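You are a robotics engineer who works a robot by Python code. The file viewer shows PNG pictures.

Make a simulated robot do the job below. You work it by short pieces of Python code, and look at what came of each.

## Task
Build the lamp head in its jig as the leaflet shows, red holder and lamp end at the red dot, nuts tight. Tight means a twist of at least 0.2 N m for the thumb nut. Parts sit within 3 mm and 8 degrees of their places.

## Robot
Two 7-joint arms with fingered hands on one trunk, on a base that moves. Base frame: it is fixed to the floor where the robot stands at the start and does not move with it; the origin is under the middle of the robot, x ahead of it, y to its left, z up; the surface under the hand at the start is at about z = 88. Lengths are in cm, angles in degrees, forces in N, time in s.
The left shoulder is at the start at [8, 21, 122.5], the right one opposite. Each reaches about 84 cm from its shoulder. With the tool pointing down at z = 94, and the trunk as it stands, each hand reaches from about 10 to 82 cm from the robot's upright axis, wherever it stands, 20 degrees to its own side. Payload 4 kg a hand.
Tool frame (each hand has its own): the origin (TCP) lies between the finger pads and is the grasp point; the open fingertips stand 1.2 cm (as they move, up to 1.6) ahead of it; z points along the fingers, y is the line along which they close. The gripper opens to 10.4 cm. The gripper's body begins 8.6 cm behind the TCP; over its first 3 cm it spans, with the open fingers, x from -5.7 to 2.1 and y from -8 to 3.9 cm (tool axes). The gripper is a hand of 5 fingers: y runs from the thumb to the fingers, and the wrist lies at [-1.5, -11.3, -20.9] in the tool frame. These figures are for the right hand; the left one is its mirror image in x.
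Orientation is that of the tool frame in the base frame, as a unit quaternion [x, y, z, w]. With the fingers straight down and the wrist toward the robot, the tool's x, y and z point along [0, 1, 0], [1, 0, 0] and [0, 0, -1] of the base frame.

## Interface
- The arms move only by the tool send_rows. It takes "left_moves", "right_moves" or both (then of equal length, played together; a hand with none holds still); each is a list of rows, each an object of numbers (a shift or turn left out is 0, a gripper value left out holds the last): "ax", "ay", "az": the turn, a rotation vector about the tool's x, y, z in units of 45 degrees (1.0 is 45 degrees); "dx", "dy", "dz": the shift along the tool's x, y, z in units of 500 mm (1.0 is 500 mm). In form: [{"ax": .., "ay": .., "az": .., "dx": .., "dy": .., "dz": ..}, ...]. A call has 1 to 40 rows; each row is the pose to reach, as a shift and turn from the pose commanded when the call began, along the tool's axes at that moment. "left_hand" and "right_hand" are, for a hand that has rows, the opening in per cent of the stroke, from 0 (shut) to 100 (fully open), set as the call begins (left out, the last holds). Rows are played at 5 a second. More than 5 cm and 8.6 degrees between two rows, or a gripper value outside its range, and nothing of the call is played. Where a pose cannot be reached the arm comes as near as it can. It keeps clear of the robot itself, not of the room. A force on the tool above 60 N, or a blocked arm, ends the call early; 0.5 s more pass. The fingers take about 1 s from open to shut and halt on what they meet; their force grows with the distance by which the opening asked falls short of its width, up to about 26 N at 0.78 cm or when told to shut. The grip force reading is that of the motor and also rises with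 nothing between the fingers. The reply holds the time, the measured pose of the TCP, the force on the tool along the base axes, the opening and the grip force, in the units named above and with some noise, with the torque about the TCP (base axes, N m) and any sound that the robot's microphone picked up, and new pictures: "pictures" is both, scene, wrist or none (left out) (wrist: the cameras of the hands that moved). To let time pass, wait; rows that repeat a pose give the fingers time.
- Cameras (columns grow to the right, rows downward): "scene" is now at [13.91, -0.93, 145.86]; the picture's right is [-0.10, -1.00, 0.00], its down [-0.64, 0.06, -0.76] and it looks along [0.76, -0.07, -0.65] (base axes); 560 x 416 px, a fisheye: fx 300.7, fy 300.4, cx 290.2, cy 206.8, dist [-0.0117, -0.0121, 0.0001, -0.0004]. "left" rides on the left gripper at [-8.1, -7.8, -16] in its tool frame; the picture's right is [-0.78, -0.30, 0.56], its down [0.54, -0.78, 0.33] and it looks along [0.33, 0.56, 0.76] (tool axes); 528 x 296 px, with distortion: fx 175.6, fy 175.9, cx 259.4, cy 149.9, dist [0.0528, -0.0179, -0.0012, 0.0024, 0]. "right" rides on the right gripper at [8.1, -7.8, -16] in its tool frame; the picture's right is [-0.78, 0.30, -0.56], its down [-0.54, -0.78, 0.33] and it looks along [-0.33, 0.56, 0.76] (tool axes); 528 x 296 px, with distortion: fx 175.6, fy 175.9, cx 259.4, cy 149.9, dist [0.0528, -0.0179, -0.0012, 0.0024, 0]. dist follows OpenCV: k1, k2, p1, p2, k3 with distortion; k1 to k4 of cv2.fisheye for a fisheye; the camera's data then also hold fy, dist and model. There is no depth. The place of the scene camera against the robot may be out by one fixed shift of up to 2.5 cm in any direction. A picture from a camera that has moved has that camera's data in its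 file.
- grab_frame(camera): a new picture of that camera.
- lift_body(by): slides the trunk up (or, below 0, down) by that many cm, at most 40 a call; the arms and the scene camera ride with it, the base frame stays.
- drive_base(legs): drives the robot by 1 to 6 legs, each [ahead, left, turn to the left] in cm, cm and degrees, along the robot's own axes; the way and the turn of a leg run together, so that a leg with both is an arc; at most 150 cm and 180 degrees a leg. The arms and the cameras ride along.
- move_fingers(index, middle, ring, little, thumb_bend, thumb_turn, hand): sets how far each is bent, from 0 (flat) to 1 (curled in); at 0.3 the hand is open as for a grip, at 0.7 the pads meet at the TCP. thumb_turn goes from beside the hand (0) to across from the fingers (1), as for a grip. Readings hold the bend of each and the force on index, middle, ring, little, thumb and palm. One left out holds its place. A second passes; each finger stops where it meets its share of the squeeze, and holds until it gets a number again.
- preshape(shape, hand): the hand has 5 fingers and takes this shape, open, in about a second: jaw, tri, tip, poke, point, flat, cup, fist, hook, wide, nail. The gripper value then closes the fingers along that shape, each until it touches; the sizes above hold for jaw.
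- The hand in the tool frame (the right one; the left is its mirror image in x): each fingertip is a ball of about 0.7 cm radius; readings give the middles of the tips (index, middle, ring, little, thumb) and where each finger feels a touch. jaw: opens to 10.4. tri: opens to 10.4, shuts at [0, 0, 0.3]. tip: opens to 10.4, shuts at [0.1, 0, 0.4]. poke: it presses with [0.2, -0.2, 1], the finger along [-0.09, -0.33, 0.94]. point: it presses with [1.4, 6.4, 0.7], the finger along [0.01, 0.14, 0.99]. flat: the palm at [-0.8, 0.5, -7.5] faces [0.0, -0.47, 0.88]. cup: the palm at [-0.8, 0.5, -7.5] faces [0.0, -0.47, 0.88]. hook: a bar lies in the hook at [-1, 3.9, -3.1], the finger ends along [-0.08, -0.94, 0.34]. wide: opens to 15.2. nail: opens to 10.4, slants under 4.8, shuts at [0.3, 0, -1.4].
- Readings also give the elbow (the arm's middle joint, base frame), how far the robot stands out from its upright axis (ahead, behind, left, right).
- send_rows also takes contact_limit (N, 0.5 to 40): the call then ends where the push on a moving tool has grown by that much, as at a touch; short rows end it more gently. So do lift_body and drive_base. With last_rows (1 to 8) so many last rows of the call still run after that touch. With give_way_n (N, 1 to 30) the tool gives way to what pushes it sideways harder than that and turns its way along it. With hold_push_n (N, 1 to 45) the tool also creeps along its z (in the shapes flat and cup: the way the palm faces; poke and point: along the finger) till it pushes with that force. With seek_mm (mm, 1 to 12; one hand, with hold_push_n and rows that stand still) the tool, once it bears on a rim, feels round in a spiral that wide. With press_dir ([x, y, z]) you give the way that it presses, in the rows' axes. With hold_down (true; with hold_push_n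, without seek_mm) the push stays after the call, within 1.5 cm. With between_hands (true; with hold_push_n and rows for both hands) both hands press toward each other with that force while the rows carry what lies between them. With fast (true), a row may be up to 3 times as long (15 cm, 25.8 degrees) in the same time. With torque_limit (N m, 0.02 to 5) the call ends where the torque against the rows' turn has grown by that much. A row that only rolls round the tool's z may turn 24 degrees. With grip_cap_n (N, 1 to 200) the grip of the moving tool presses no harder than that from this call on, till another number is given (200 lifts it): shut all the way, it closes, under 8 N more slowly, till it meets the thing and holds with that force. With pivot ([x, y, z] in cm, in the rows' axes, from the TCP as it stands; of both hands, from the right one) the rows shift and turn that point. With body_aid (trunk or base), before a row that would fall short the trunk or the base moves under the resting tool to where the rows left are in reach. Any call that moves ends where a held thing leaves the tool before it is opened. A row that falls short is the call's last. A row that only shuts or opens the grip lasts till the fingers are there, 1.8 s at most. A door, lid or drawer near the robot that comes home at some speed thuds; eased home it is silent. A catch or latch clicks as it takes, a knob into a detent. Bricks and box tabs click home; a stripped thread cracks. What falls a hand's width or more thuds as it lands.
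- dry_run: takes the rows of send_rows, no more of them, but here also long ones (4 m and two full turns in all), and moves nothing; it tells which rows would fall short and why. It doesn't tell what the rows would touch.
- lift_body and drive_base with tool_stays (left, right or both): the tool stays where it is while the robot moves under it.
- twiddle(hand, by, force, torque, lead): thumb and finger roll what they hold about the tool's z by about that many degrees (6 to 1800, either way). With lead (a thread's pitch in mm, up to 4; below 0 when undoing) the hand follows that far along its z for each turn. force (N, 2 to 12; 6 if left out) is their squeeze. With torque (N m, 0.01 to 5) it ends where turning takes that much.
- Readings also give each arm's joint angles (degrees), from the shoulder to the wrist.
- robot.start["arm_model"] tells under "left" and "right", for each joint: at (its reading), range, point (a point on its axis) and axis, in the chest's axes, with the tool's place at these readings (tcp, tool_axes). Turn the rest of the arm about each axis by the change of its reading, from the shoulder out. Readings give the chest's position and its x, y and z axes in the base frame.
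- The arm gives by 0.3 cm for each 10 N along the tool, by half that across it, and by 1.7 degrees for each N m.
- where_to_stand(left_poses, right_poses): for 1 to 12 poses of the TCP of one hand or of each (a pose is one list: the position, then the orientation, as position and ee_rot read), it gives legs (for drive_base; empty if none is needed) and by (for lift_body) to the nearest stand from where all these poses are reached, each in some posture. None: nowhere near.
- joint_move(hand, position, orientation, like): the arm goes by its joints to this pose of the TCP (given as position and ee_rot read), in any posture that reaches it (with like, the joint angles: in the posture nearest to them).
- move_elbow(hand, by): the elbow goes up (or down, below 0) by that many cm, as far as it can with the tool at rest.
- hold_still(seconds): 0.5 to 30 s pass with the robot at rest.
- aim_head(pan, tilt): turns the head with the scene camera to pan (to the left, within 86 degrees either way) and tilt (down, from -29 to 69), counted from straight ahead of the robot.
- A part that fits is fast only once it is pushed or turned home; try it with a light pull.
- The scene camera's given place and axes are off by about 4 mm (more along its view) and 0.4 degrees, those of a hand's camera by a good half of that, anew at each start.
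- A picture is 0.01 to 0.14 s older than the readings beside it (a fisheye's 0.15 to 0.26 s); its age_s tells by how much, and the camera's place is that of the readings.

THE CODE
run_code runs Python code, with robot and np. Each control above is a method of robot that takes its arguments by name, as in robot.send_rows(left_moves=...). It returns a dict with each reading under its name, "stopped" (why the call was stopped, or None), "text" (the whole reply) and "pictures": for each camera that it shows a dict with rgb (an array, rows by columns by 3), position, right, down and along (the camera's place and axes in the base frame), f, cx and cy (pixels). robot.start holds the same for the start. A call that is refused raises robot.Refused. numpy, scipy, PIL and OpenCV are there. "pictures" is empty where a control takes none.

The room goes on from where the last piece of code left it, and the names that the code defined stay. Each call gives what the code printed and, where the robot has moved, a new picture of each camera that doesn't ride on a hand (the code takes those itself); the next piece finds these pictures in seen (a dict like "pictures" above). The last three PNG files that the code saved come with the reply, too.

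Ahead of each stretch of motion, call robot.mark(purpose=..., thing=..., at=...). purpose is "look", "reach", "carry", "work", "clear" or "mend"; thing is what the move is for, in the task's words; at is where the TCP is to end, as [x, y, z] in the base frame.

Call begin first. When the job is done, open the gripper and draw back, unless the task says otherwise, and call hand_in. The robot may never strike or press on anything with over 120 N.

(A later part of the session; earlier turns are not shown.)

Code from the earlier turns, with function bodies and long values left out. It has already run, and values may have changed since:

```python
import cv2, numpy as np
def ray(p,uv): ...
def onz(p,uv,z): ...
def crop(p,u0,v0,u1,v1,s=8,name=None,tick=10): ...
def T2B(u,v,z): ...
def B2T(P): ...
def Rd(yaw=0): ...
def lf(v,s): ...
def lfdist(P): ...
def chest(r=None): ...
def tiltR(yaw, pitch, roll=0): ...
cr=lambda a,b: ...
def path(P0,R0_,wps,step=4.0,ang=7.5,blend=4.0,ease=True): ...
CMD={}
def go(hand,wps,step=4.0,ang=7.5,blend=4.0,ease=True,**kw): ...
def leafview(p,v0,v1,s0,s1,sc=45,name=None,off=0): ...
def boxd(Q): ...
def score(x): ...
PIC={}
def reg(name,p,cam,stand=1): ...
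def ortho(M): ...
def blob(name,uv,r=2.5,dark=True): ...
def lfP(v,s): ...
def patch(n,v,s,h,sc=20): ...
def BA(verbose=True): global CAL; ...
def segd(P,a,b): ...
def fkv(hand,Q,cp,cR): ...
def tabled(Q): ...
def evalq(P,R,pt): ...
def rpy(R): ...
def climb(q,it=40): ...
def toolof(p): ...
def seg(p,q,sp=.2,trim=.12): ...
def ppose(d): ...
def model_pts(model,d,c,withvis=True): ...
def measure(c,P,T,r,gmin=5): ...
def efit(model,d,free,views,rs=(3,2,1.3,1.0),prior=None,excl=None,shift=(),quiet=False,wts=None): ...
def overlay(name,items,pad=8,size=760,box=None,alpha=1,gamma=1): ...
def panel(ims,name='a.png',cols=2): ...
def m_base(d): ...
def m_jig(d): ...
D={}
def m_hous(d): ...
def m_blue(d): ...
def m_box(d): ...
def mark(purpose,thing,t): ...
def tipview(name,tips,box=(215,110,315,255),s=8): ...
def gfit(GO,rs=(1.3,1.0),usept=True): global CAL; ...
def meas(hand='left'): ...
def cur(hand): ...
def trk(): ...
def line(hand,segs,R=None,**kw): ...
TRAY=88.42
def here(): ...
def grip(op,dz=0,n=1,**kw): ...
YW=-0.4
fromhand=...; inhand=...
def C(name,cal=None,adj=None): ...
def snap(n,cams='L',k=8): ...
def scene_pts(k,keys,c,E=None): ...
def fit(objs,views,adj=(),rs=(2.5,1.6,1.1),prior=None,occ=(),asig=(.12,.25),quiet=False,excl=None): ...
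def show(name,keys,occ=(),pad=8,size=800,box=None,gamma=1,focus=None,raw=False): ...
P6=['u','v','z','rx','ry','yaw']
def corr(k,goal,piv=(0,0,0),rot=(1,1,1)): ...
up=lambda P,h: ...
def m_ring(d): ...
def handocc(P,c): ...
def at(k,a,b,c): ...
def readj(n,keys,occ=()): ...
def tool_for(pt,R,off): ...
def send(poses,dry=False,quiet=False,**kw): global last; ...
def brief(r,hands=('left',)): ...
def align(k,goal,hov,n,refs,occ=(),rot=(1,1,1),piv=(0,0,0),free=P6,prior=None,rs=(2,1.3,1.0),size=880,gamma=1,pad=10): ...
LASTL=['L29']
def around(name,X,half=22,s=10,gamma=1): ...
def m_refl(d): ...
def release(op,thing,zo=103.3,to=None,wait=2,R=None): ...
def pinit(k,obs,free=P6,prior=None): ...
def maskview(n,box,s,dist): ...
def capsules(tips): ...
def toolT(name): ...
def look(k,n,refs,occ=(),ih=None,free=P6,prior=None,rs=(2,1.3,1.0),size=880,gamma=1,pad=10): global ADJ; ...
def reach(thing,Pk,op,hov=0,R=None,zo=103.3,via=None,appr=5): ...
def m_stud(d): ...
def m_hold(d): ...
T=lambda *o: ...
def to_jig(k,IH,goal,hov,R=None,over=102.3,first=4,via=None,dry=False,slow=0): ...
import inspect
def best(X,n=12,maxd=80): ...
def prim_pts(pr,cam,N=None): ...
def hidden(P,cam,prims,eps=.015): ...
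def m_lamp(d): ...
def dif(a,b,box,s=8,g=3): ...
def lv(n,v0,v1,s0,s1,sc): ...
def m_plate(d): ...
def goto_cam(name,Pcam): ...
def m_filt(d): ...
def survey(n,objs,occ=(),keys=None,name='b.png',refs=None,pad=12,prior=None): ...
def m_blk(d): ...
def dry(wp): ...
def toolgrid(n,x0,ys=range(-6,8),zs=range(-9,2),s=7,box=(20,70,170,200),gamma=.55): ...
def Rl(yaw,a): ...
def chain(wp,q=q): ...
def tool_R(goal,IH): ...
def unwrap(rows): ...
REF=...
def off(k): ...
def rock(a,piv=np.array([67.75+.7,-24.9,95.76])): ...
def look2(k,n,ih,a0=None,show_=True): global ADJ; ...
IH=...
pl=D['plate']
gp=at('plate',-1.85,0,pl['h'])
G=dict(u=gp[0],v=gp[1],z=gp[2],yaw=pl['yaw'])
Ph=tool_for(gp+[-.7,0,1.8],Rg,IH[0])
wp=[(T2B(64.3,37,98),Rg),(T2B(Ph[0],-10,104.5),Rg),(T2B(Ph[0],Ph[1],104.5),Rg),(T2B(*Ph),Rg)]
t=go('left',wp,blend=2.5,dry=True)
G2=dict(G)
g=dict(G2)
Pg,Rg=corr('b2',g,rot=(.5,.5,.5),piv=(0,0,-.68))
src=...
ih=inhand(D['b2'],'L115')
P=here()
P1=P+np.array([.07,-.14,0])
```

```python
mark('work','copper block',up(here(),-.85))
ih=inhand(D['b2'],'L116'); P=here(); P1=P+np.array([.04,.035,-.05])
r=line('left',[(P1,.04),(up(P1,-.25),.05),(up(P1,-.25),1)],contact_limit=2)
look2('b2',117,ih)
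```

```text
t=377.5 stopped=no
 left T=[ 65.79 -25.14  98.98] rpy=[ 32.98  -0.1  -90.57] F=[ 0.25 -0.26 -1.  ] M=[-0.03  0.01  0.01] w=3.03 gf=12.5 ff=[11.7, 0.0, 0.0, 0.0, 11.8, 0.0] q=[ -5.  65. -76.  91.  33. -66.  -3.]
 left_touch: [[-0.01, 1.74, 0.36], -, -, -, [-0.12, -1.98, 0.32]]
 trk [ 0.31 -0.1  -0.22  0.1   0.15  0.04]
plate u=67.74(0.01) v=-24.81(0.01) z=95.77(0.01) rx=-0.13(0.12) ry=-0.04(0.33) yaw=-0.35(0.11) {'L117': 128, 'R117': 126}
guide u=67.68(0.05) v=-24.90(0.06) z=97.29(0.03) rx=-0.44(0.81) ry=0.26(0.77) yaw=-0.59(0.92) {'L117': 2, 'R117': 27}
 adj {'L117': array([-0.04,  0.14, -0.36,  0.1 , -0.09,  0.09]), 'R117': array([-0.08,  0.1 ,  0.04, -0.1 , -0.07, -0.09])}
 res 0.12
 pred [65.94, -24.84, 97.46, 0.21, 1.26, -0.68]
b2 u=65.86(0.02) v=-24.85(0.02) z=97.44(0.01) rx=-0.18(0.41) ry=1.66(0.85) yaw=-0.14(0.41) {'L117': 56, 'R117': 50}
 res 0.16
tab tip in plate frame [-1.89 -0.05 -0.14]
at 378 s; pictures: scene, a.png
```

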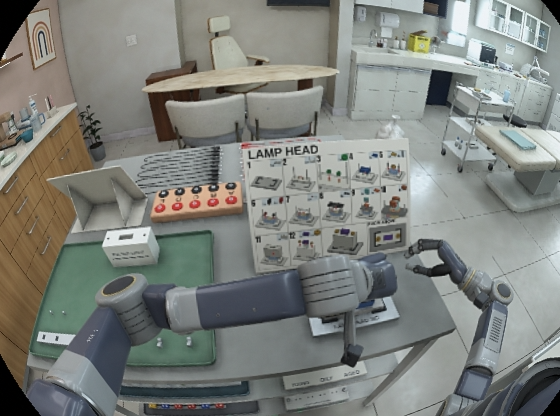

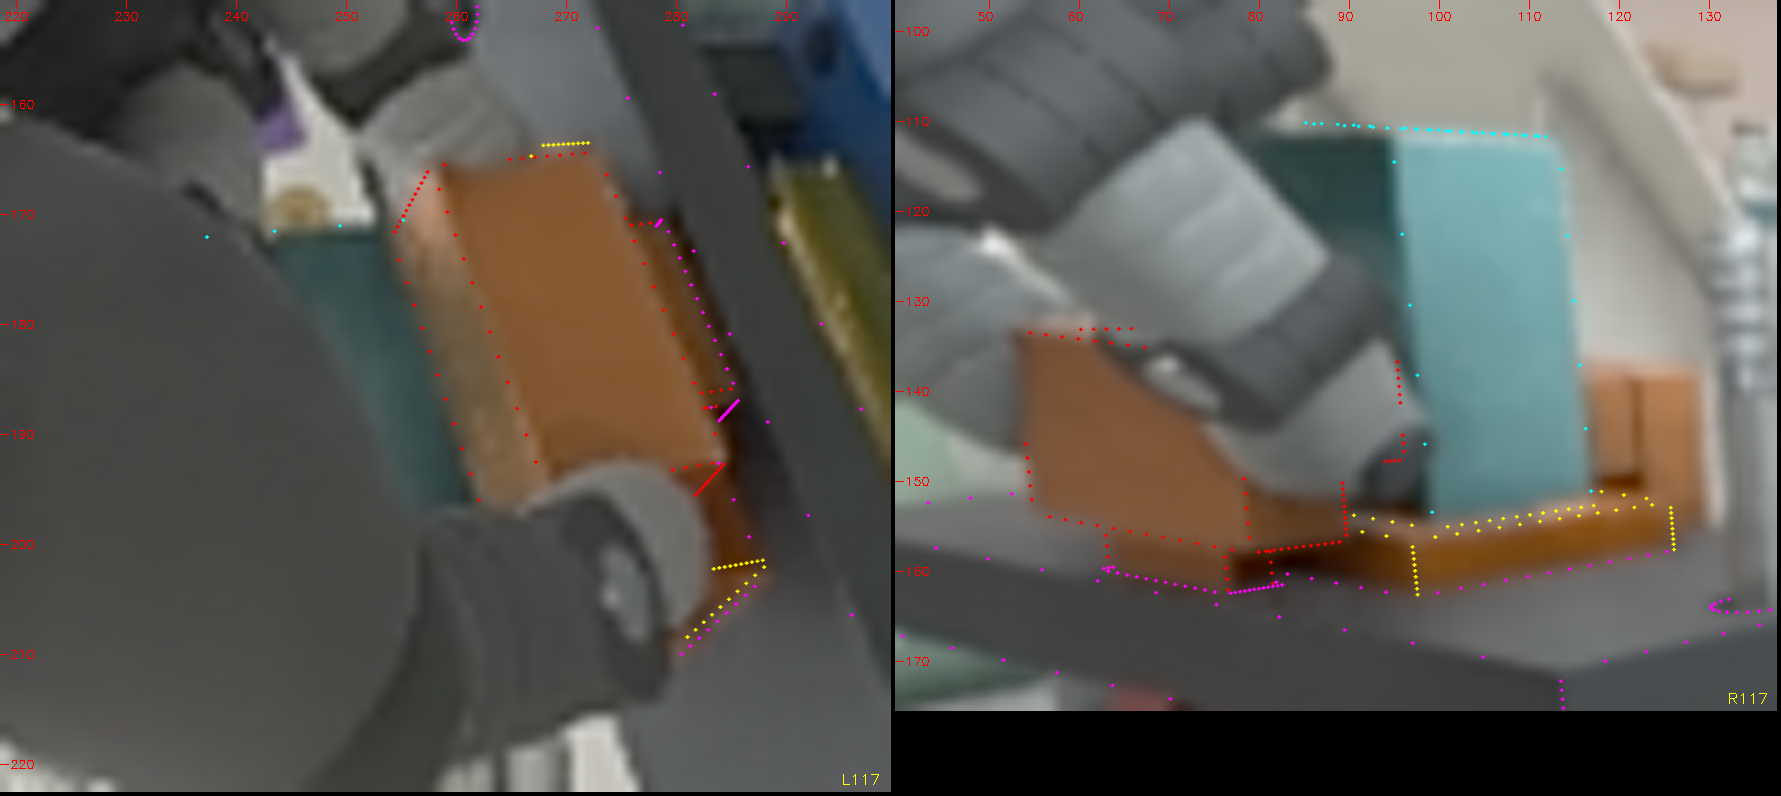

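```python
ih=inhand(D['b2'],'L117'); P=here(); P1=P+np.array([.01,0,-.46])
r=line('left',[(P1,.08),(P1,1)],contact_limit=2.5)
look2('b2',118,ih)
for V in (['L118','R118'],['L109','R109'],['L102','R102']):
    sv={k:dict(D[k]) for k in D}
    fit({'jig':[],'base':['u','v','yaw'],'plate':['u','v','yaw'],'stR':['u','v'],'stL':['u','v']},V,adj=V,occ=['blue','guide','filt','sp1','sp2'],rs=(2,1.3,1),prior={'u':.1,'v':.1})
    D.update(sv)
```

```text
t=379.1 stopped=no
 left T=[ 65.87 -24.97  98.47] rpy=[ 32.96   0.02 -90.58] F=[ 0.15 -0.28 -0.3 ] M=[-0.01 -0.   -0.01] w=3.03 gf=13.3 ff=[12.2, 0.0, 0.1, 0.1, 12.2, 0.1] q=[ -5.  65. -77.  91.  32. -66.  -3.]
 left_touch: [[-0.04, 1.68, 0.43], -, -, -, [-0.01, -1.92, 0.24]]
 trk [ 0.38  0.07 -0.27  0.22  0.17  0.03]
plate u=67.75(0.01) v=-24.85(0.01) z=95.76(0.01) rx=-0.13(0.12) ry=-0.13(0.30) yaw=-0.29(0.11) {'L118': 120, 'R118': 126}
guide u=67.71(0.05) v=-24.93(0.05) z=97.27(0.03) rx=-0.27(0.67) ry=-0.24(0.69) yaw=-0.47(0.90) {'L118': 3, 'R118': 32}
 adj {'L118': array([-0.08, -0.04, -0.36,  0.13, -0.11, -0.04]), 'R118': array([-0.11,  0.12,  0.06, -0.1 , -0.06, -0.08])}
 res 0.12
 pred [65.83, -24.83, 96.97, -0.18, 1.75, -0.13]
b2 u=65.87(0.02) v=-24.83(0.02) z=96.97(0.01) rx=0.16(0.44) ry=1.28(0.80) yaw=-0.88(0.48) {'L118': 64, 'R118': 47}
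 res 0.13
tab tip in plate frame [-1.9   0.01 -0.59]
base u=67.76(0.02) v=-24.90(0.02) yaw=-0.03(0.17) {'L118': 68, 'R118': 51}
plate u=67.74(0.01) v=-24.84(0.01) yaw=-0.24(0.10) {'L118': 133, 'R118': 133}
stR u=67.76(0.04) v=-30.38(0.05) {'L118': 8, 'R118': 48}
stL u=67.82(0.08) v=-19.33(0.02) {'L118': 28}
 adj {'L118': array([-0.06,  0.  , -0.36,  0.2 , -0.16, -0.09]), 'R118': array([-0.11,  0.15,  0.03,  0.05, -0.06, -0.11])}
 res 0.14
base u=67.77(0.02) v=-24.82(0.02) yaw=-0.49(0.14) {'L109': 98, 'R109': 57}
plate u=67.75(0.01) v=-24.75(0.02) yaw=-0.37(0.10) {'L109': 205, 'R109': 161}
stR u=67.71(0.02) v=-30.40(0.03) {'L109': 51, 'R109': 42}
stL u=67.85(0.02) v=-19.34(0.02) {'L109': 68, 'R109': 54}
 adj {'L109': array([ 0.02,  0.21, -0.28,  0.29, -0.2 , -0.04]), 'R109': array([-0.14,  0.12,  0.  , -0.02,  0.02, -0.14])}
 res 0.17
base u=67.76(0.01) v=-24.93(0.02) yaw=-0.56(0.13) {'L102': 94, 'R102': 71}
plate u=67.74(0.01) v=-24.90(0.01) yaw=-0.76(0.09) {'L102': 251, 'R102': 180}
stR u=67.69(0.02) v=-30.42(0.03) {'L102': 62, 'R102': 56}
stL u=67.85(0.02) v=-19.42(0.02) {'L102': 63, 'R102': 47}
 adj {'L102': array([-0.02, -0.02, -0.44, -0.2 , -0.09,  0.17]), 'R102': array([-0.13,  0.15,  0.05, -0.05, -0.02, -0.08])}
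 res 0.16
at 379 s; pictures: scene, a.png
```

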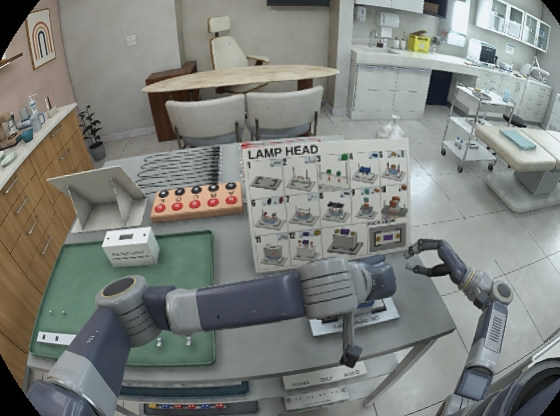

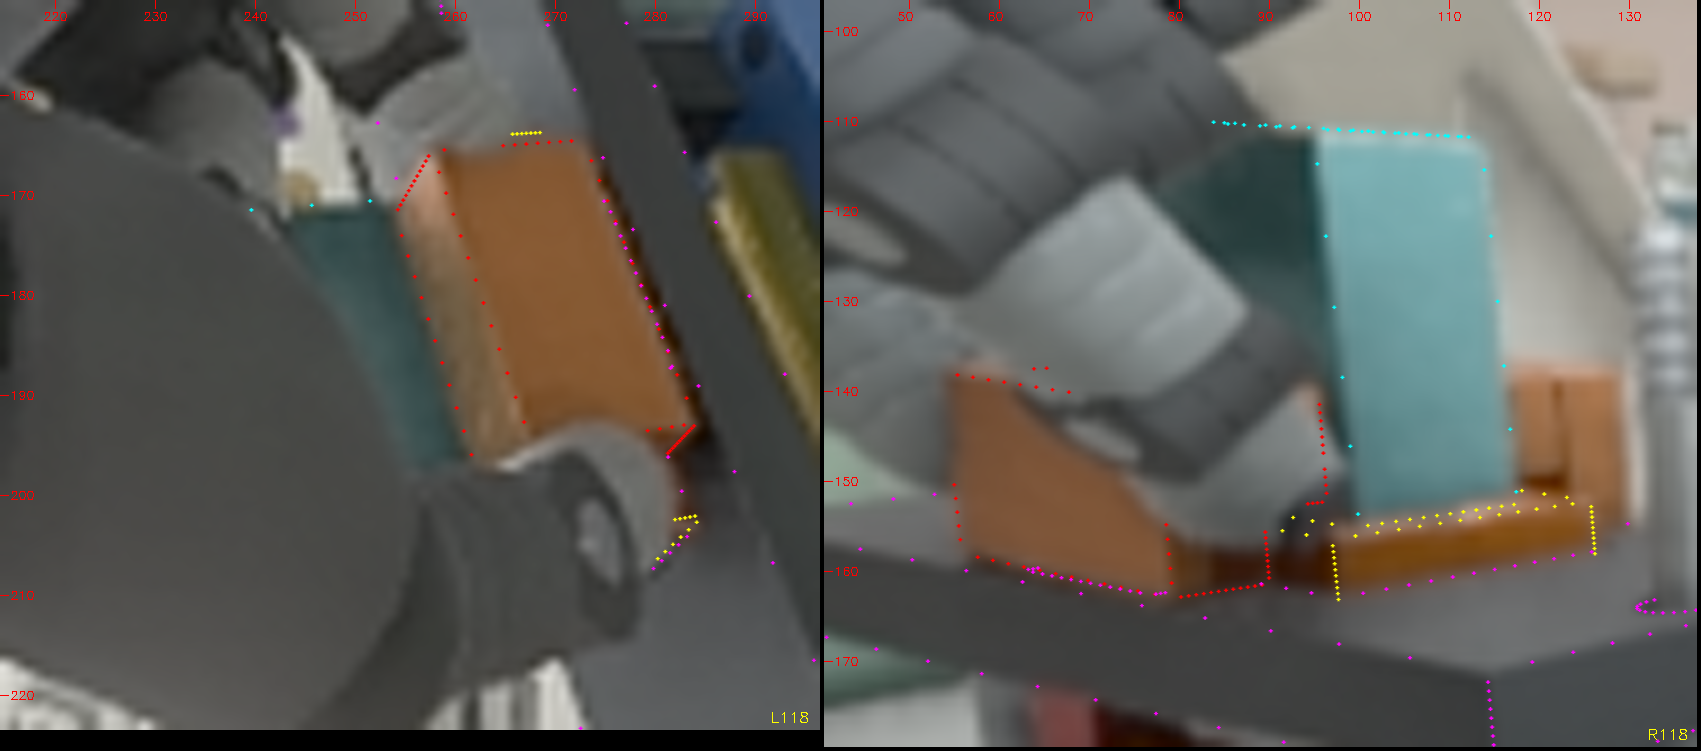

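```python
CMD['left']=meas('left')
P0,Rr=cur('left'); P=B2T(P0)
mark('clear','copper block',[P[0]-.5,P[1],104.5])
P1=P0+[0,0,.03]
pp=[(P1,Rr)]*3+path(P1,Rr,[(T2B(P[0]-.4,P[1],101),Rr),(T2B(P[0]-.5,P[1]+.5,104.5),Rl(-85,20))],step=3,blend=1)
send({'left':pp},left_hand=44); trk()
D['base'].update(u=67.765,v=-24.9,yaw=-.45); D['stR'].update(u=67.72,v=-30.39); D['stL'].update(u=67.84,v=-19.37); D['b2']['tab']=D['b1']['tab']=0
snap(119,'LR',10); V=['L119','R119']
for c in 'LR': PIC[c+'119']['adj']=PIC[c+'118']['adj'].copy()
OCC=['blue','sp1','sp2','stL','stR']
fit({'jig':[],'base':[],'plate':[],'guide':[]},V,adj=V,occ=OCC+['b1','b2','filt'],rs=(3,2),quiet=True)
fit({'jig':[],'base':['u','v','yaw'],'plate':P6,'filt':['u','v','yaw'],'guide':P6,'b1':P6,'b2':P6,'stR':['u','v'],'stL':['u','v']},V,adj=V,occ=OCC[:3],rs=(2,1.3,1),prior={'rx':1,'ry':2,'yaw':1,'u':.1,'v':.1,'z':.15}); LASTL[0]='L119'
panel([show(x,['b2','guide','plate','b1','stL','stR'],occ=OCC[:3]+['filt'],pad=8,focus=['plate','guide'],size=950,gamma=.65) for x in V])
```

```text
t=382.0 stopped=no
 left T=[ 65.41 -24.56 104.64] rpy=[ 20.51   0.13 -85.05] F=[-0.33  0.75  0.  ] M=[0.   0.04 0.02] w=4.55 gf=0.1 ff=[0.0, 0.1, 0.1, 0.0, 0.0, 0.0] q=[ -8.  72. -66.  88.  48. -76.  -2.]
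 trk [ 0.04 -0.08  0.14  0.17 -0.5  -0.05]
base u=67.75(0.02) v=-24.82(0.01) yaw=-0.49(0.15) {'L119': 112, 'R119': 51}
plate u=67.74(0.01) v=-24.83(0.01) z=95.75(0.01) rx=-0.14(0.13) ry=-0.36(0.34) yaw=-0.33(0.10) {'L119': 136, 'R119': 126}
filt u=67.67(0.03) v=-24.92(0.02) yaw=-0.76(0.57) {'L119': 59, 'R119': 35}
guide u=67.70(0.03) v=-24.89(0.02) z=97.27(0.01) rx=-0.28(0.31) ry=-0.92(0.49) yaw=-0.56(0.46) {'L119': 65, 'R119': 57}
b1 u=69.49(0.04) v=-24.86(0.03) z=96.90(0.03) rx=1.04(0.83) ry=-1.47(1.13) yaw=180.93(0.83) {'L119': 21, 'R119': 56}
b2 u=65.84(0.02) v=-24.84(0.02) z=96.94(0.01) rx=-0.53(0.35) ry=0.12(0.52) yaw=-0.13(0.26) {'L119': 114, 'R119': 120}
stR u=67.72(0.02) v=-30.40(0.02) {'L119': 59, 'R119': 49}
stL u=67.84(0.02) v=-19.37(0.02) {'L119': 58, 'R119': 40}
 adj {'L119': array([-0.06,  0.01, -0.23,  0.15,  0.09, -0.03]), 'R119': array([-0.16,  0.15,  0.02,  0.06,  0.03, -0.15])}
 res 0.15
at 382 s; pictures: scene, a.png
```

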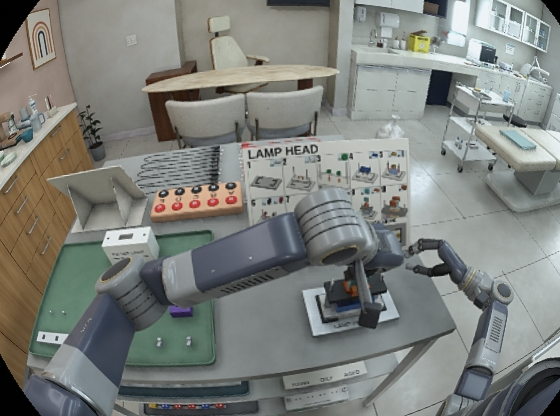

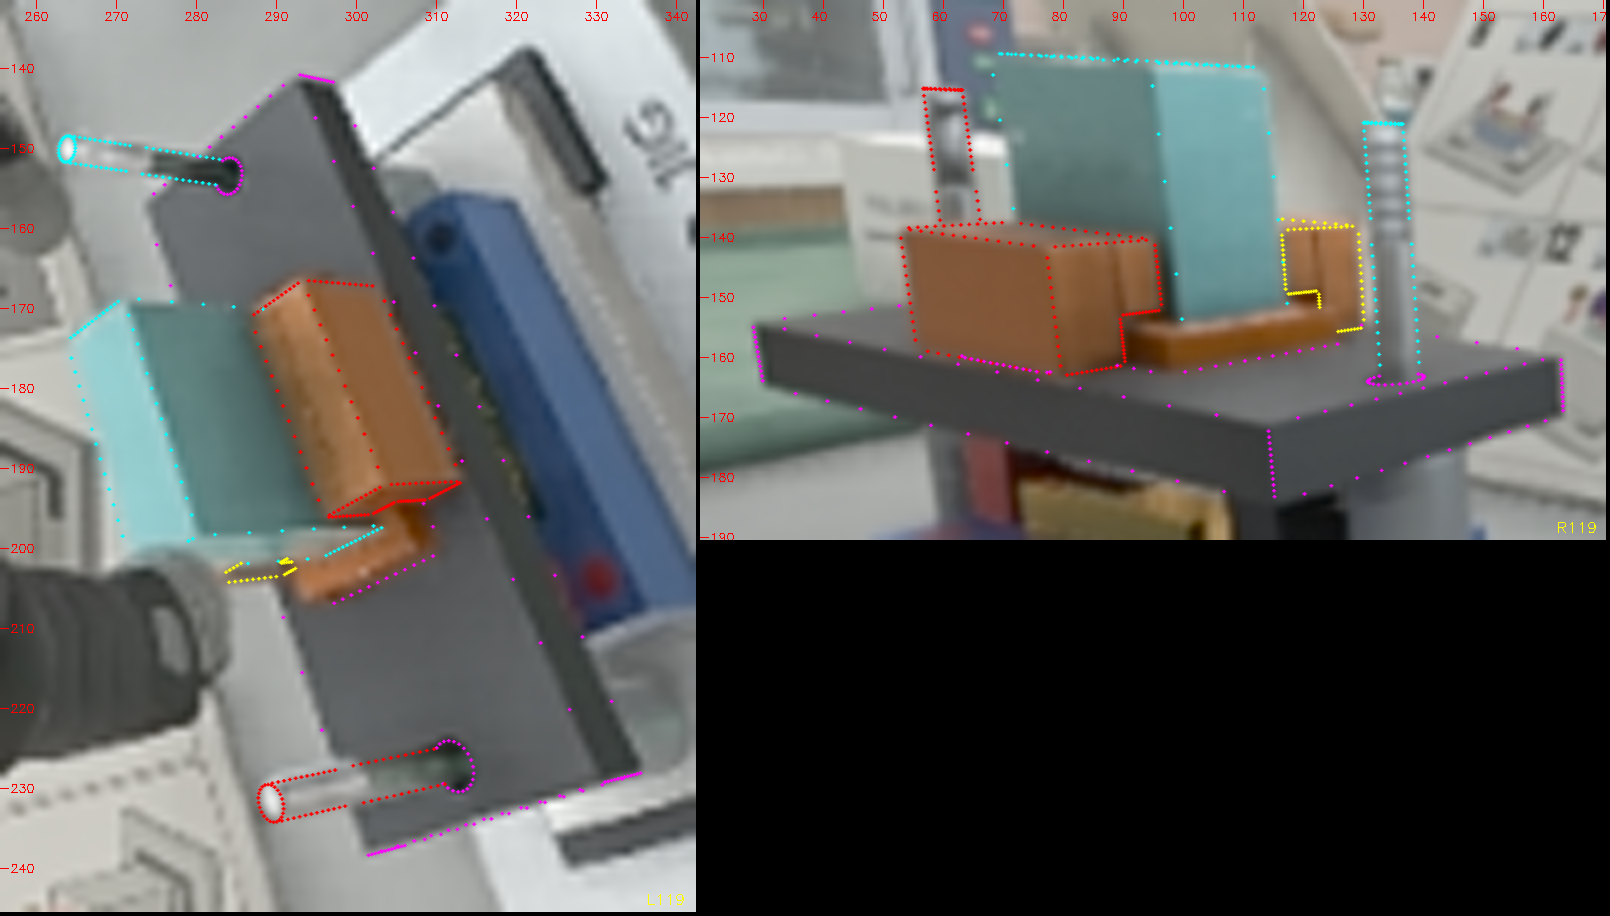

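```python
c=C('S73')
for uv in [(75,229),(143,226),(152,221),(243,212)]: print(uv,onz(c,uv,88.1))
panel([crop(C(n),0,0,528,296,2) for n in ['L34','L84','L90','L76']],'a.png',2)
R=Rd(YW)
print(dry([((70,-8,106),Rl(-40,5)),((86,22,105),R),((90.8,27.8,101),R),((90.8,27.8,96),R),((90.8,27.8,100),R),((70,-5,110.5),R),((67.8,-25,110.5),R),((67.8,-25,98.6),R)]))
```

```text
(75, 229) [106.43  55.95  88.1 ]
(143, 226) [103.92  28.22  88.1 ]
(152, 221) [105.77  25.44  88.1 ]
(243, 212) [104.95  -3.63  88.1 ]
every row is in reach
left fingertips at the last pose, as now bent (base frame): [[65.4, -36.7, 98.3], [62.1, -35.2, 103.4], [62.1, -33.6, 104.1], [62.2, -32.4, 104.8], [59.3, -35.7, 98.3]]
at 382 s; pictures: scene
```

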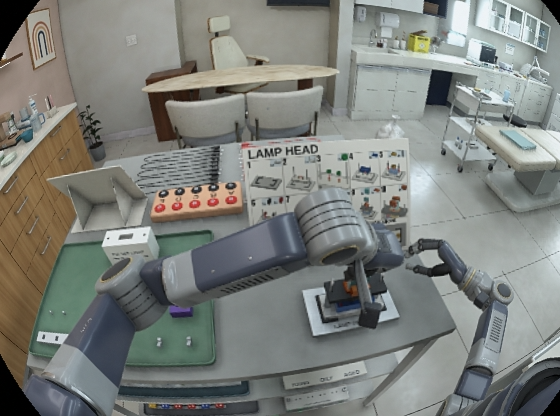

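```python
panel([crop(C(n),100,0,400,200,3) for n in ['L90','L76']]+[crop(C('S73'),30,150,180,260,5),crop(C('S0'),100,130,250,240,5)],'a.png',2)
```

```text
at 382 s; pictures: a.png
```

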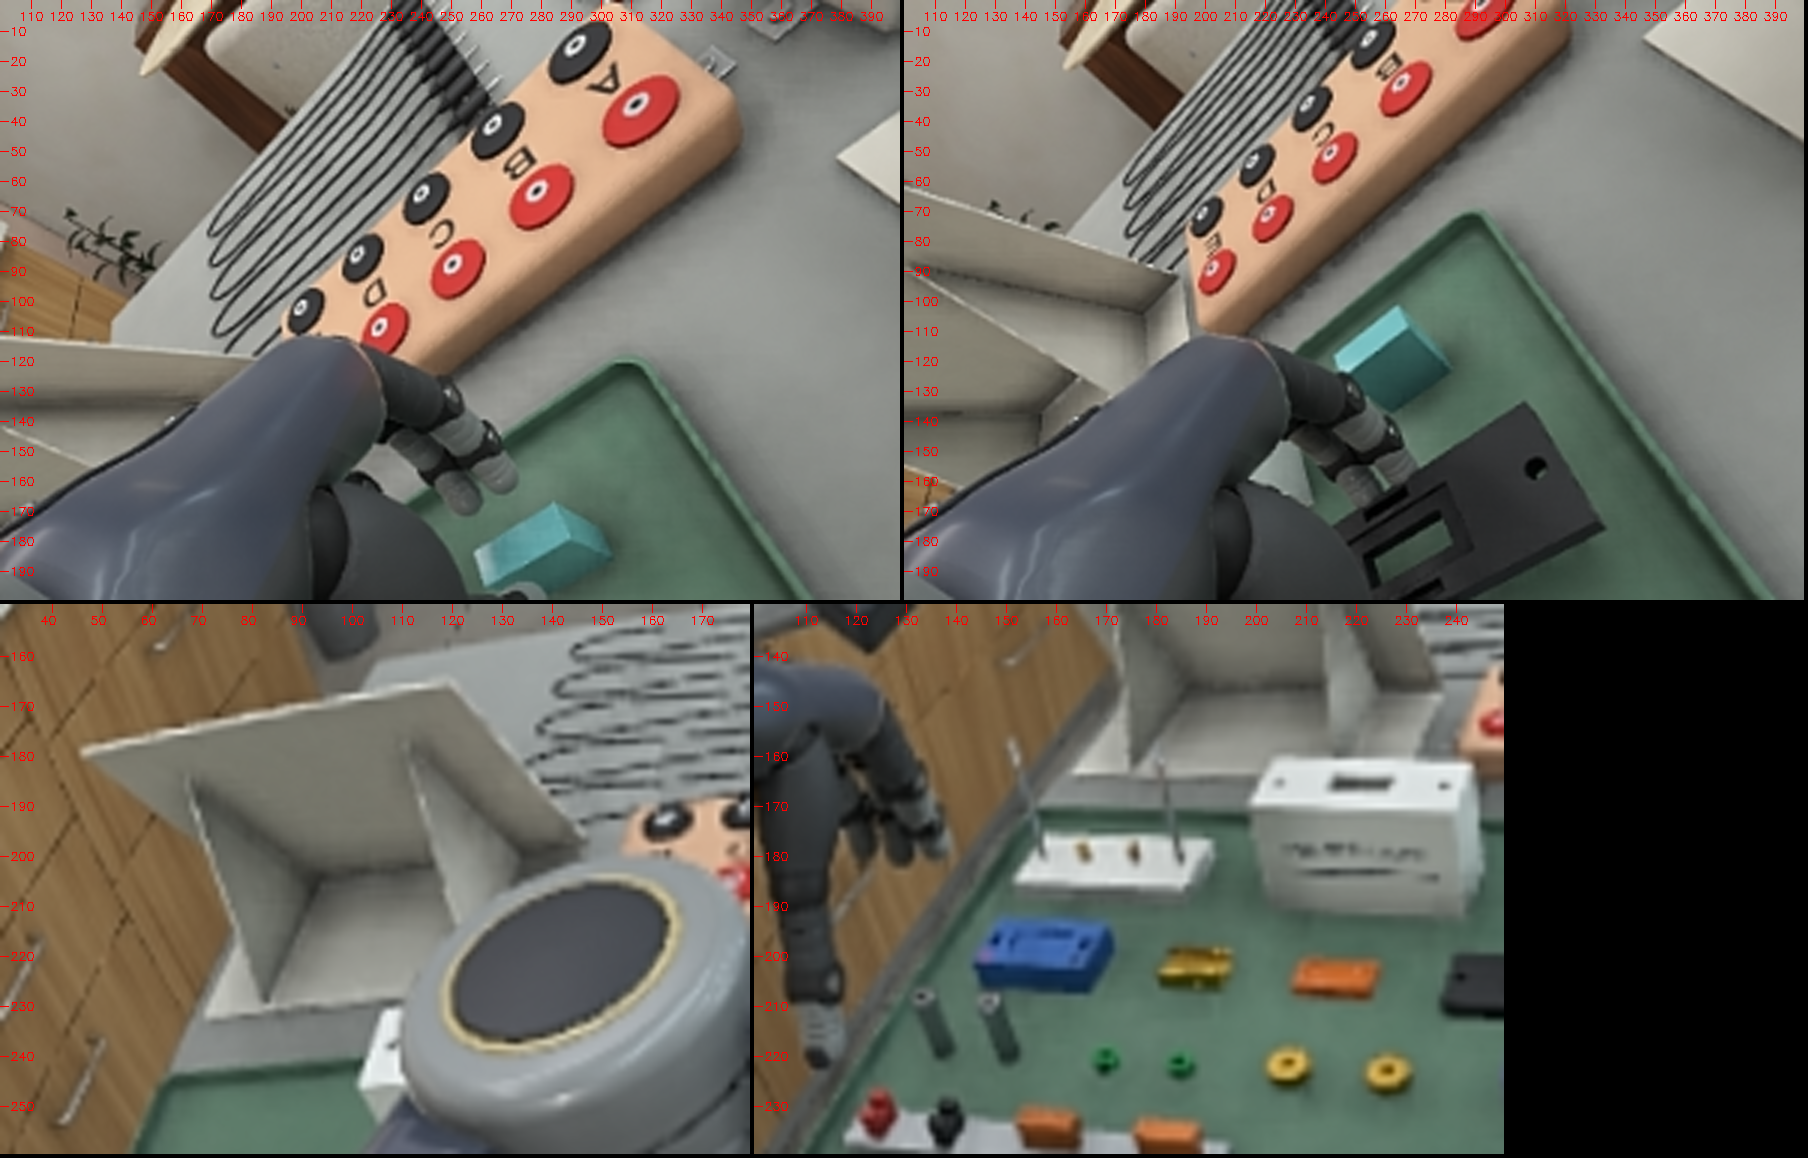

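```python
c=C('S73'); d=ray(c,(119.5,165.5)); X=c['position']+d*(28.5-c['position'][1])/d[1]; print('stand corner',X)
CMD['left']=meas('left'); R=Rd(YW)
Pk=np.array([90.65,27.81,96.05])
wp=[(T2B(69,-10,105.5),Rl(-45,8)),(T2B(86,20,104),R),(T2B(*up(Pk,5.5)),R),(T2B(*up(Pk,3.0)),R)]
t=go('left',wp,blend=3,dry=True); print(t)
if 'short' not in t and X[0]>102:
    mark('reach','housing',Pk)
    r=robot.preshape(shape='tri',hand='left'); last=r
    go('left',wp,blend=3,left_hand=72); trk(); print(last['left_fingertips'])
    snap(120,'LS',12); PIC['L120']['adj']=np.array([-.03,0,-.18,0,0,0])
    D['hous'].update(z=TRAY,rx=0,ry=0)
    fit({'hous':['u','v','yaw','h']},['L120'],rs=(3,2,1.2,1),prior={'h':.15}); print(toolT('L120')[0])
    panel([show('L120',['hous'],pad=10,size=1100,gamma=1.5)],'a.png',1)
```

```text
stand corner [104.35  28.5  110.12]
every row is in reach
left fingertips at the last pose, as now bent (base frame): [[96.6, 11.6, 98.2], [93.4, 13.1, 103.4], [93.4, 14.8, 104.1], [93.5, 16.0, 104.8], [90.6, 12.7, 98.3]]
t=388.2 stopped=no
 left T=[90.25 28.18 98.68] rpy=[-0.32  0.24 -0.22] F=[ 0.63 -0.09 -0.1 ] M=[-0.    0.01 -0.02] w=7.71 gf=0.0 ff=[0.0, 0.0, 0.0, 0.1, 0.0, 0.1] q=[ 44.  62. -49.  69.  40. -75.   9.]
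 trk [-0.4   0.37 -0.37 -0.32  0.24  0.18]
[[-0.83, 4.47, 0.4], [0.94, 4.38, 0.4], [2.5, -0.75, -5.51], [3.56, -0.8, -6.16], [0.01, -4.5, 0.31]]
hous u=90.66(0.02) v=27.70(0.01) yaw=-0.36(0.15) h=8.36(0.04) {'L120': 139}
 res 0.1
[90.16 28.14 98.84]
at 388 s; pictures: scene, a.png
```

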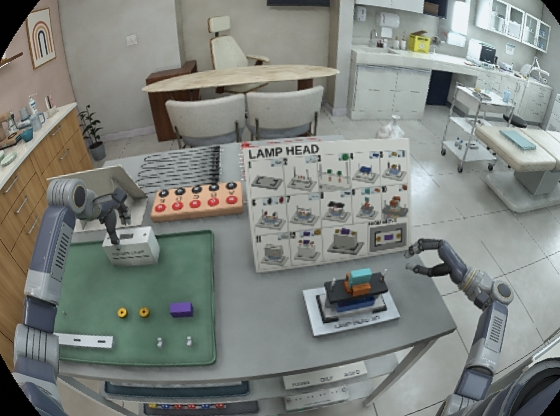

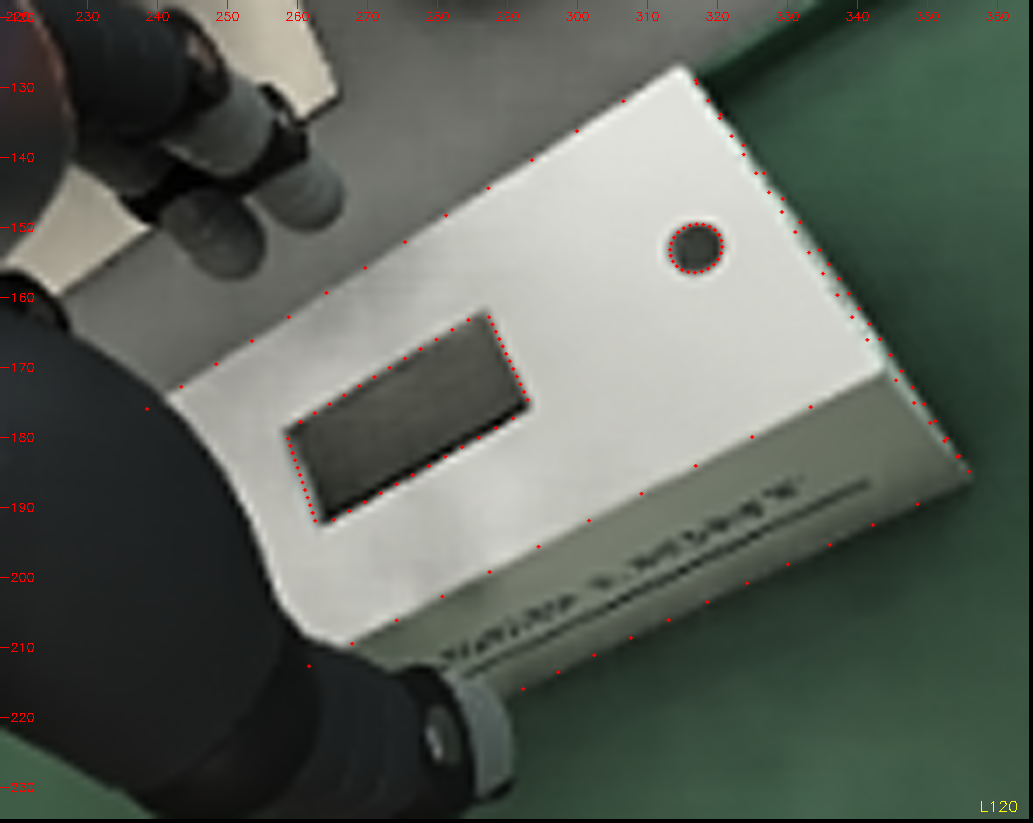

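```python
Pc=goto_cam('L120',[90.66,27.68,96.16]); Rp=tiltR(-.55,.5,.3)
line('left',[(up(Pc,1.5),.7),(Pc,.5),(Pc,1)],R=Rp,contact_limit=3)
r=grip(0,n=1,grip_cap_n=18)
snap(121,'L',10); PIC['L121']['adj']=PIC['L120']['adj'].copy()
fit({'hous':['u','v','z','yaw']},['L121'],rs=(3,2,1.2,1),prior={'z':.1}); IH0=inhand(D['hous'],'L121'); print(IH0)
if r['left_grip_force']>12:
    mark('carry','housing',[67.75,-24.9,98.7])
    P=here(); line('left',[(up(P,1),.5),(up(P,4),1.5),(up(P,4),1)])
    snap(122,'L',10); PIC['L122']['adj']=PIC['L120']['adj'].copy(); D['hous']=fromhand(D['hous'],IH0,'L122')
    fit({'hous':P6},['L122'],rs=(3,2,1.2,1),prior={'z':.1,'rx':3,'ry':3}); IH=inhand(D['hous'],'L122'); print(IH); LASTL[0]='L122'
    panel([show('L122',['hous'],pad=10,size=1100,gamma=1.5)],'a.png',1)
```

```text
t=389.7 stopped=no
 left T=[90.79 27.65 95.81] rpy=[ 0.07 -0.26 -0.36] F=[ 0.08  0.12 -0.3 ] M=[ 0.02  0.01 -0.03] w=7.71 gf=0.0 ff=[0.0, 0.0, 0.0, 0.0, 0.0, 0.1] q=[ 44.  59. -50.  68.  38. -71.  10.]
 trk [-0.36  0.3  -0.56 -0.23  0.24  0.18]
t=391.2 stopped=no
 left T=[90.8  27.65 95.83] rpy=[ 0.06 -0.27 -0.37] F=[-0.04 -0.92  0.6 ] M=[ 0.01  0.02 -0.01] w=5.87 gf=6.5 ff=[0.7, 0.0, 0.1, 0.1, 0.4, 0.0] q=[ 44.  59. -50.  68.  38. -71.  10.]
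 left_mean force: [-0.14, -0.1, -0.04] | left_touch: [[-0.83, 2.56, 0.41], -, -, -, [0.03, -3.17, 0.29]]
 tips [[-0.86, 3.19, 0.38], [0.88, 3.48, 0.42], [2.5, -0.75, -5.51], [3.56, -0.8, -6.16], [0.01, -4.02, 0.29]]
hous u=90.58(0.04) v=27.82(0.01) z=88.19(0.06) yaw=-1.01(0.30) {'L121': 96}
 res 0.18
(array([ 0.2 , -0.17,  7.79]), array([[-0.01,  1.  ,  0.  ],
       [ 1.  ,  0.01,  0.  ],
       [ 0.  ,  0.  , -1.  ]]))
at 391 s; pictures: scene
```

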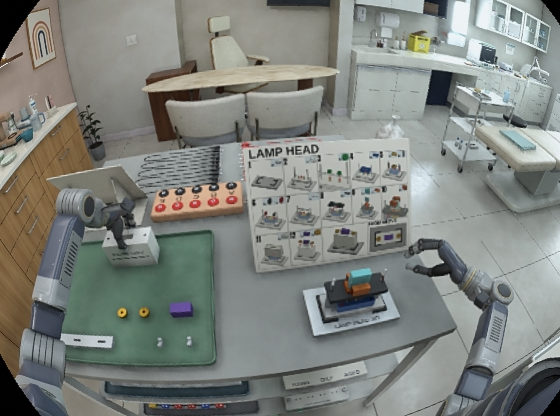

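```python
P0,Rr=cur('left'); r=send({'left':[(P0,Rr)]*3},left_hand=0); print(r['left_fingertips'])
if r['left_grip_force']>12 and min(r['left_finger forces'][i] for i in (0,1,4))>3:
    snap(121,'L',10); PIC['L121']['adj']=PIC['L120']['adj'].copy()
    fit({'hous':['u','v','z','yaw']},['L121'],rs=(3,2,1.2,1),prior={'z':.1}); IH0=inhand(D['hous'],'L121'); print(IH0)
    mark('carry','housing',[67.75,-24.9,98.7])
    P=here(); line('left',[(up(P,1),.5),(up(P,4),1.5),(up(P,4),1)])
    snap(122,'L',10); PIC['L122']['adj']=PIC['L120']['adj'].copy(); D['hous']=fromhand(D['hous'],IH0,'L122')
    fit({'hous':P6},['L122'],rs=(3,2,1.2,1),prior={'z':.1,'rx':3,'ry':3}); IH=inhand(D['hous'],'L122'); print(IH); LASTL[0]='L122'
    panel([show('L122',['hous'],pad=10,size=1100,gamma=1.5)],'a.png',1)
```

```text
t=392.3 stopped=no
 left T=[90.78 27.66 95.79] rpy=[ 0.08 -0.24 -0.36] F=[-0.51  0.62  0.6 ] M=[-0.01  0.03  0.  ] w=5.02 gf=17.6 ff=[9.5, 8.2, 0.0, 0.1, 17.7, 0.0] q=[ 44.  59. -50.  68.  38. -71.  10.]
 left_mean force: [0.05, 0.06, 0.22] | left_touch: [[-1.02, 2.61, 0.42], [0.79, 2.72, 0.29], -, -, [0.01, -3.13, 0.41]]
[[-0.87, 3.08, 0.42], [0.86, 3.14, 0.3], [2.49, -0.65, -6.32], [3.59, -0.71, -6.79], [-0.01, -3.46, 0.3]]
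hous u=90.43(0.02) v=27.80(0.01) z=88.23(0.04) yaw=-1.51(0.16) {'L121': 120}
 res 0.1
(array([ 0.17, -0.29,  7.71]), array([[-0.02,  1.  ,  0.  ],
       [ 1.  ,  0.02,  0.  ],
       [ 0.  ,  0.  , -1.  ]]))
t=393.7 stopped=no
 left T=[90.9  27.39 99.95] rpy=[-0.03 -0.4  -0.31] F=[-0.05 -0.31 -1.2 ] M=[-0.01 -0.01  0.  ] w=4.91 gf=18.3 ff=[9.8, 7.8, 0.1, 0.0, 17.4, 0.1] q=[ 42.  63. -48.  69.  39. -76.  10.]
 left_touch: [[-0.75, 2.66, 0.36], [0.78, 2.56, 0.27], -, -, [-0.08, -3.21, 0.25]]
 trk [-0.25  0.04 -0.42 -0.33  0.1   0.23]
hous u=90.53(0.02) v=27.51(0.02) z=92.38(0.04) rx=0.03(0.12) ry=-0.21(0.16) yaw=-0.87(0.16) {'L122': 123}
 res 0.09
(array([ 0.17, -0.33,  7.73]), array([[-0.01,  1.  , -0.  ],
       [ 1.  ,  0.01,  0.  ],
       [ 0.  , -0.  , -1.  ]]))
at 394 s; pictures: scene, a.png
```

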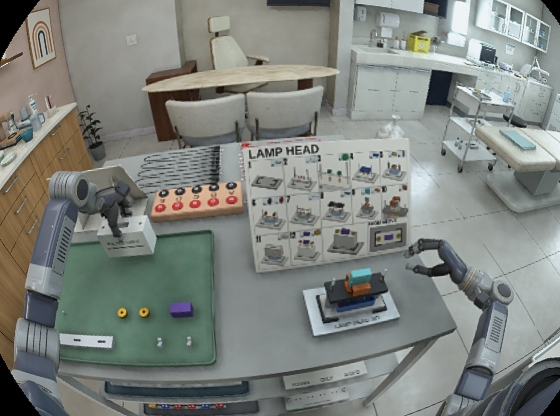

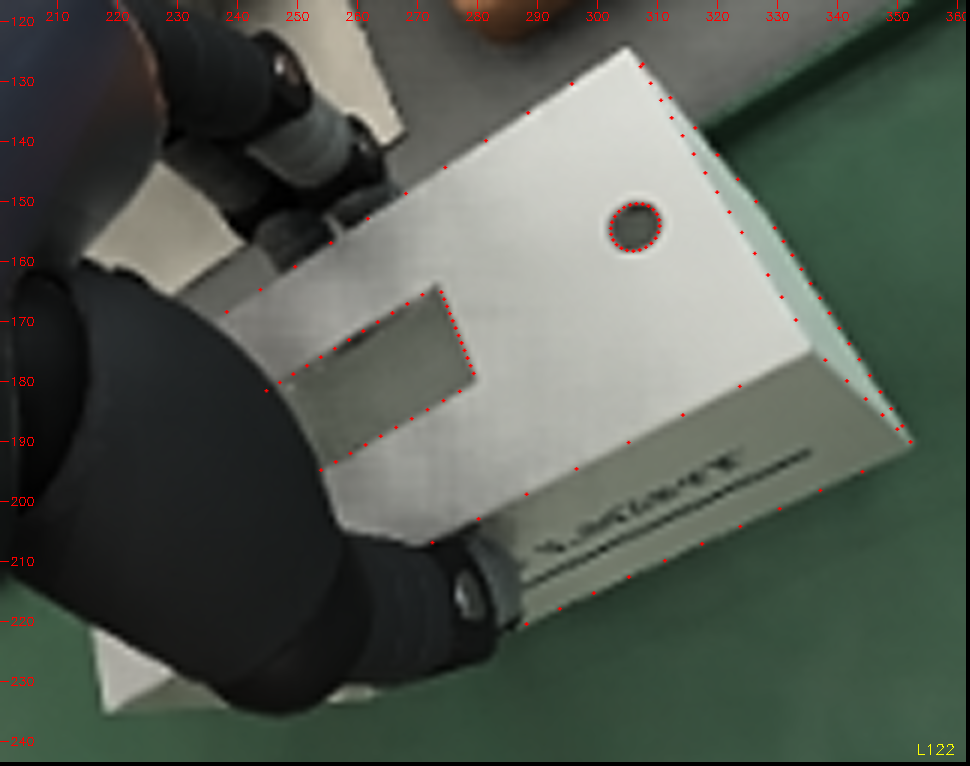

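```python
CMD['left']=meas('left')
G=dict(u=67.73,v=-24.87,z=91.09,yaw=-.5); gp=np.array([G['u'],G['v'],G['z']])
Rg=tool_R(G,IH); print(rpy(Rg))
Ph=tool_for(up(gp,11.2),Rg,IH[0]); print(Ph)
wp=[(T2B(88,24,103),Rg),(T2B(71,-4,111),Rg),(T2B(Ph[0],Ph[1],111),Rg),(T2B(*Ph),Rg)]
t=go('left',wp,step=3.2,blend=2.5,dry=True); print(t)
if 'short' not in t:
    go('left',wp,step=3.2,blend=2.5); trk()
    REF=['jig','base','plate','guide','b2']; OCC=['blue','sp1','sp2','stL','stR','filt','b1']
    ADJ=dict(L=PIC['L97']['adj'].copy(),R=PIC['R118']['adj'].copy()); look('hous',123,REF,OCC,ih=IH,pad=25,prior={'rx':1,'ry':1,'yaw':1},gamma=1.2)
    off('hous'); print(PIC['L123']['adj'],PIC['R123']['adj'])
```

```text
[-0.06 -0.19  0.06]
[ 68.04 -25.03 110.02]
every row is in reach
left fingertips at the last pose, as now bent (base frame): [[65.4, -37.5, 109.6], [65.8, -35.9, 109.7], [62.5, -33.6, 116.5], [62.6, -32.4, 117.0], [58.9, -35.6, 109.6]]
t=399.0 stopped=no
 left T=[ 67.95 -24.74 109.84] rpy=[-0.09 -0.24 -0.14] F=[ 0.09  0.63 -1.  ] M=[ 0.01  0.   -0.01] w=4.88 gf=18.6 ff=[10.1, 7.3, 0.0, 0.0, 17.5, 0.0] q=[ -23.   97.  -83.   66.   55. -100.   88.]
 left_touch: [[-0.81, 2.66, 0.31], [0.95, 2.67, 0.45], -, -, [-0.12, -3.2, 0.24]]
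 trk [-0.09  0.29 -0.18 -0.03 -0.04 -0.2 ]
 pred [ 67.61 -24.54 102.56  -0.43   0.11  -0.79]
hous u=67.65(0.02) v=-24.62(0.01) z=102.43(0.01) rx=-1.38(0.08) ry=0.09(0.17) yaw=-0.97(0.16) {'L123': 119, 'R123': 68}
 res 0.17
 off [-0.08  0.25 11.34 -1.38  0.09 -0.47]
[-0.46 -0.06 -0.32  0.05  0.42 -0.1 ] [-0.1   0.14 -0.04  0.1   0.03 -0.14]
at 399 s; pictures: scene, a.png
```

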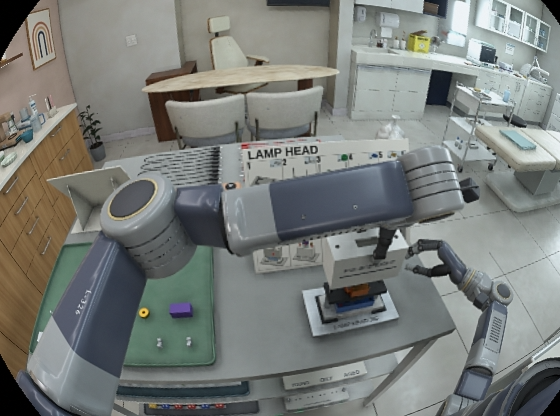

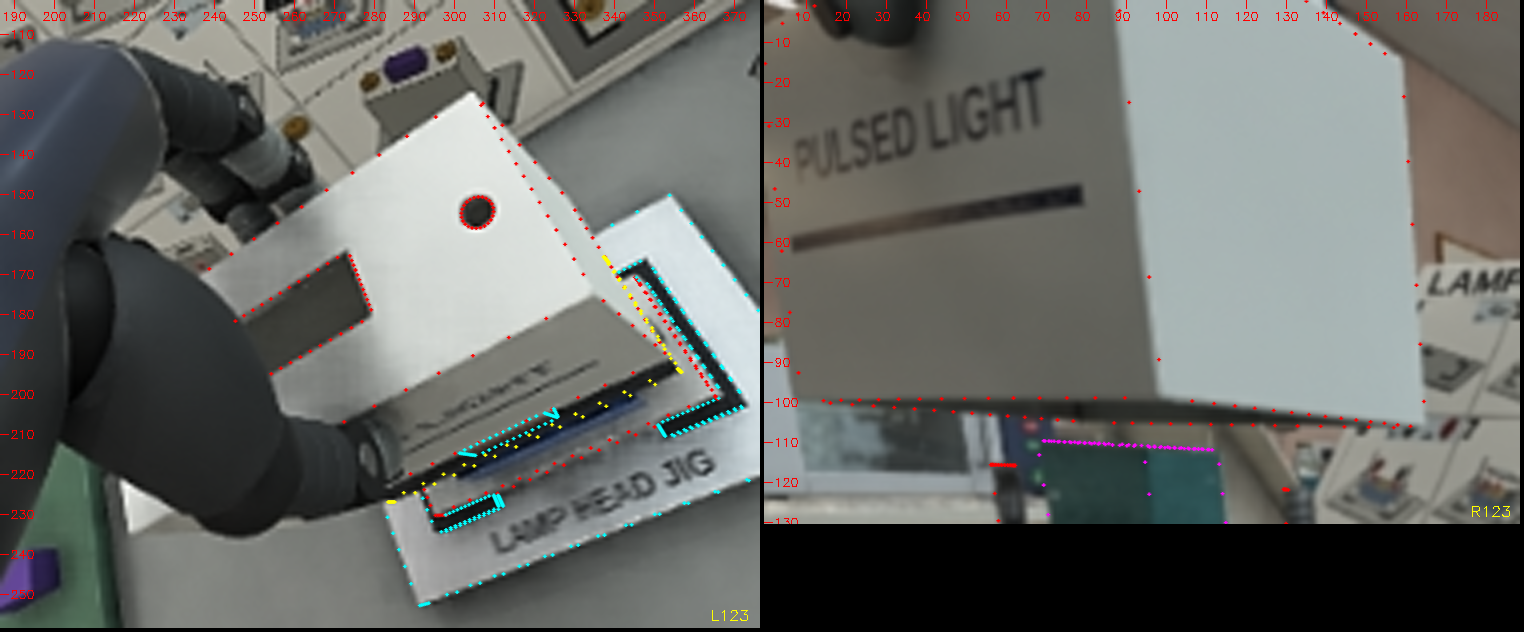

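```python
fit({'hous':P6+['A','B','h']},['L123','R123'],occ=REF+OCC,rs=(1.3,1,1),prior={'A':.05,'B':.05,'h':.1})
g=dict(G); g['z']+=8.4; Pg,Rg=corr('hous',g,rot=(.85,.8,.8)); ih=inhand(D['hous'],'L123')
P=here(); line('left',[([Pg[0],Pg[1],P[2]-.5],.25),(Pg,.6),(Pg,1),(Pg,1)],R=Rg,contact_limit=3)
look('hous',124,REF,OCC,ih=ih,pad=25,prior={'rx':1,'ry':1,'yaw':1},gamma=1.2); off('hous')
```

```text
hous u=67.59(0.02) v=-24.65(0.02) z=102.42(0.01) rx=-1.38(0.08) ry=0.04(0.13) yaw=-0.98(0.13) A=5.73(0.02) B=13.45(0.03) h=8.51(0.02) {'L123': 119, 'R123': 68}
 res 0.11
 shift [ 0.14 -0.22 -2.93] turn [ 1.17 -0.04  0.38]
t=401.5 stopped=no
 left T=[ 68.17 -25.21 106.96] rpy=[ 0.99 -0.36  0.39] F=[-0.11 -0.53 -1.6 ] M=[-0.01 -0.01  0.  ] w=4.88 gf=18.1 ff=[10.1, 7.1, 0.0, 0.0, 17.4, 0.0] q=[-24.  94. -85.  65.  54. -98.  89.]
 left_mean force: [-0.19, 0.06, -1.14] | left_touch: [[-0.82, 2.54, 0.48], [0.89, 2.57, 0.44], -, -, [0.04, -3.2, 0.35]]
 trk [ 0.    0.19 -0.12 -0.11 -0.12 -0.05]
 pred [ 67.75 -24.92  99.46   0.08   0.18  -0.33]
hous u=67.72(0.02) v=-24.95(0.02) z=99.47(0.01) rx=-0.13(0.11) ry=0.46(0.15) yaw=-0.37(0.15) {'L124': 118, 'R124': 54}
 res 0.11
 off [-0.01 -0.08  8.38 -0.13  0.46  0.13]
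at 402 s; pictures: scene, a.png
```

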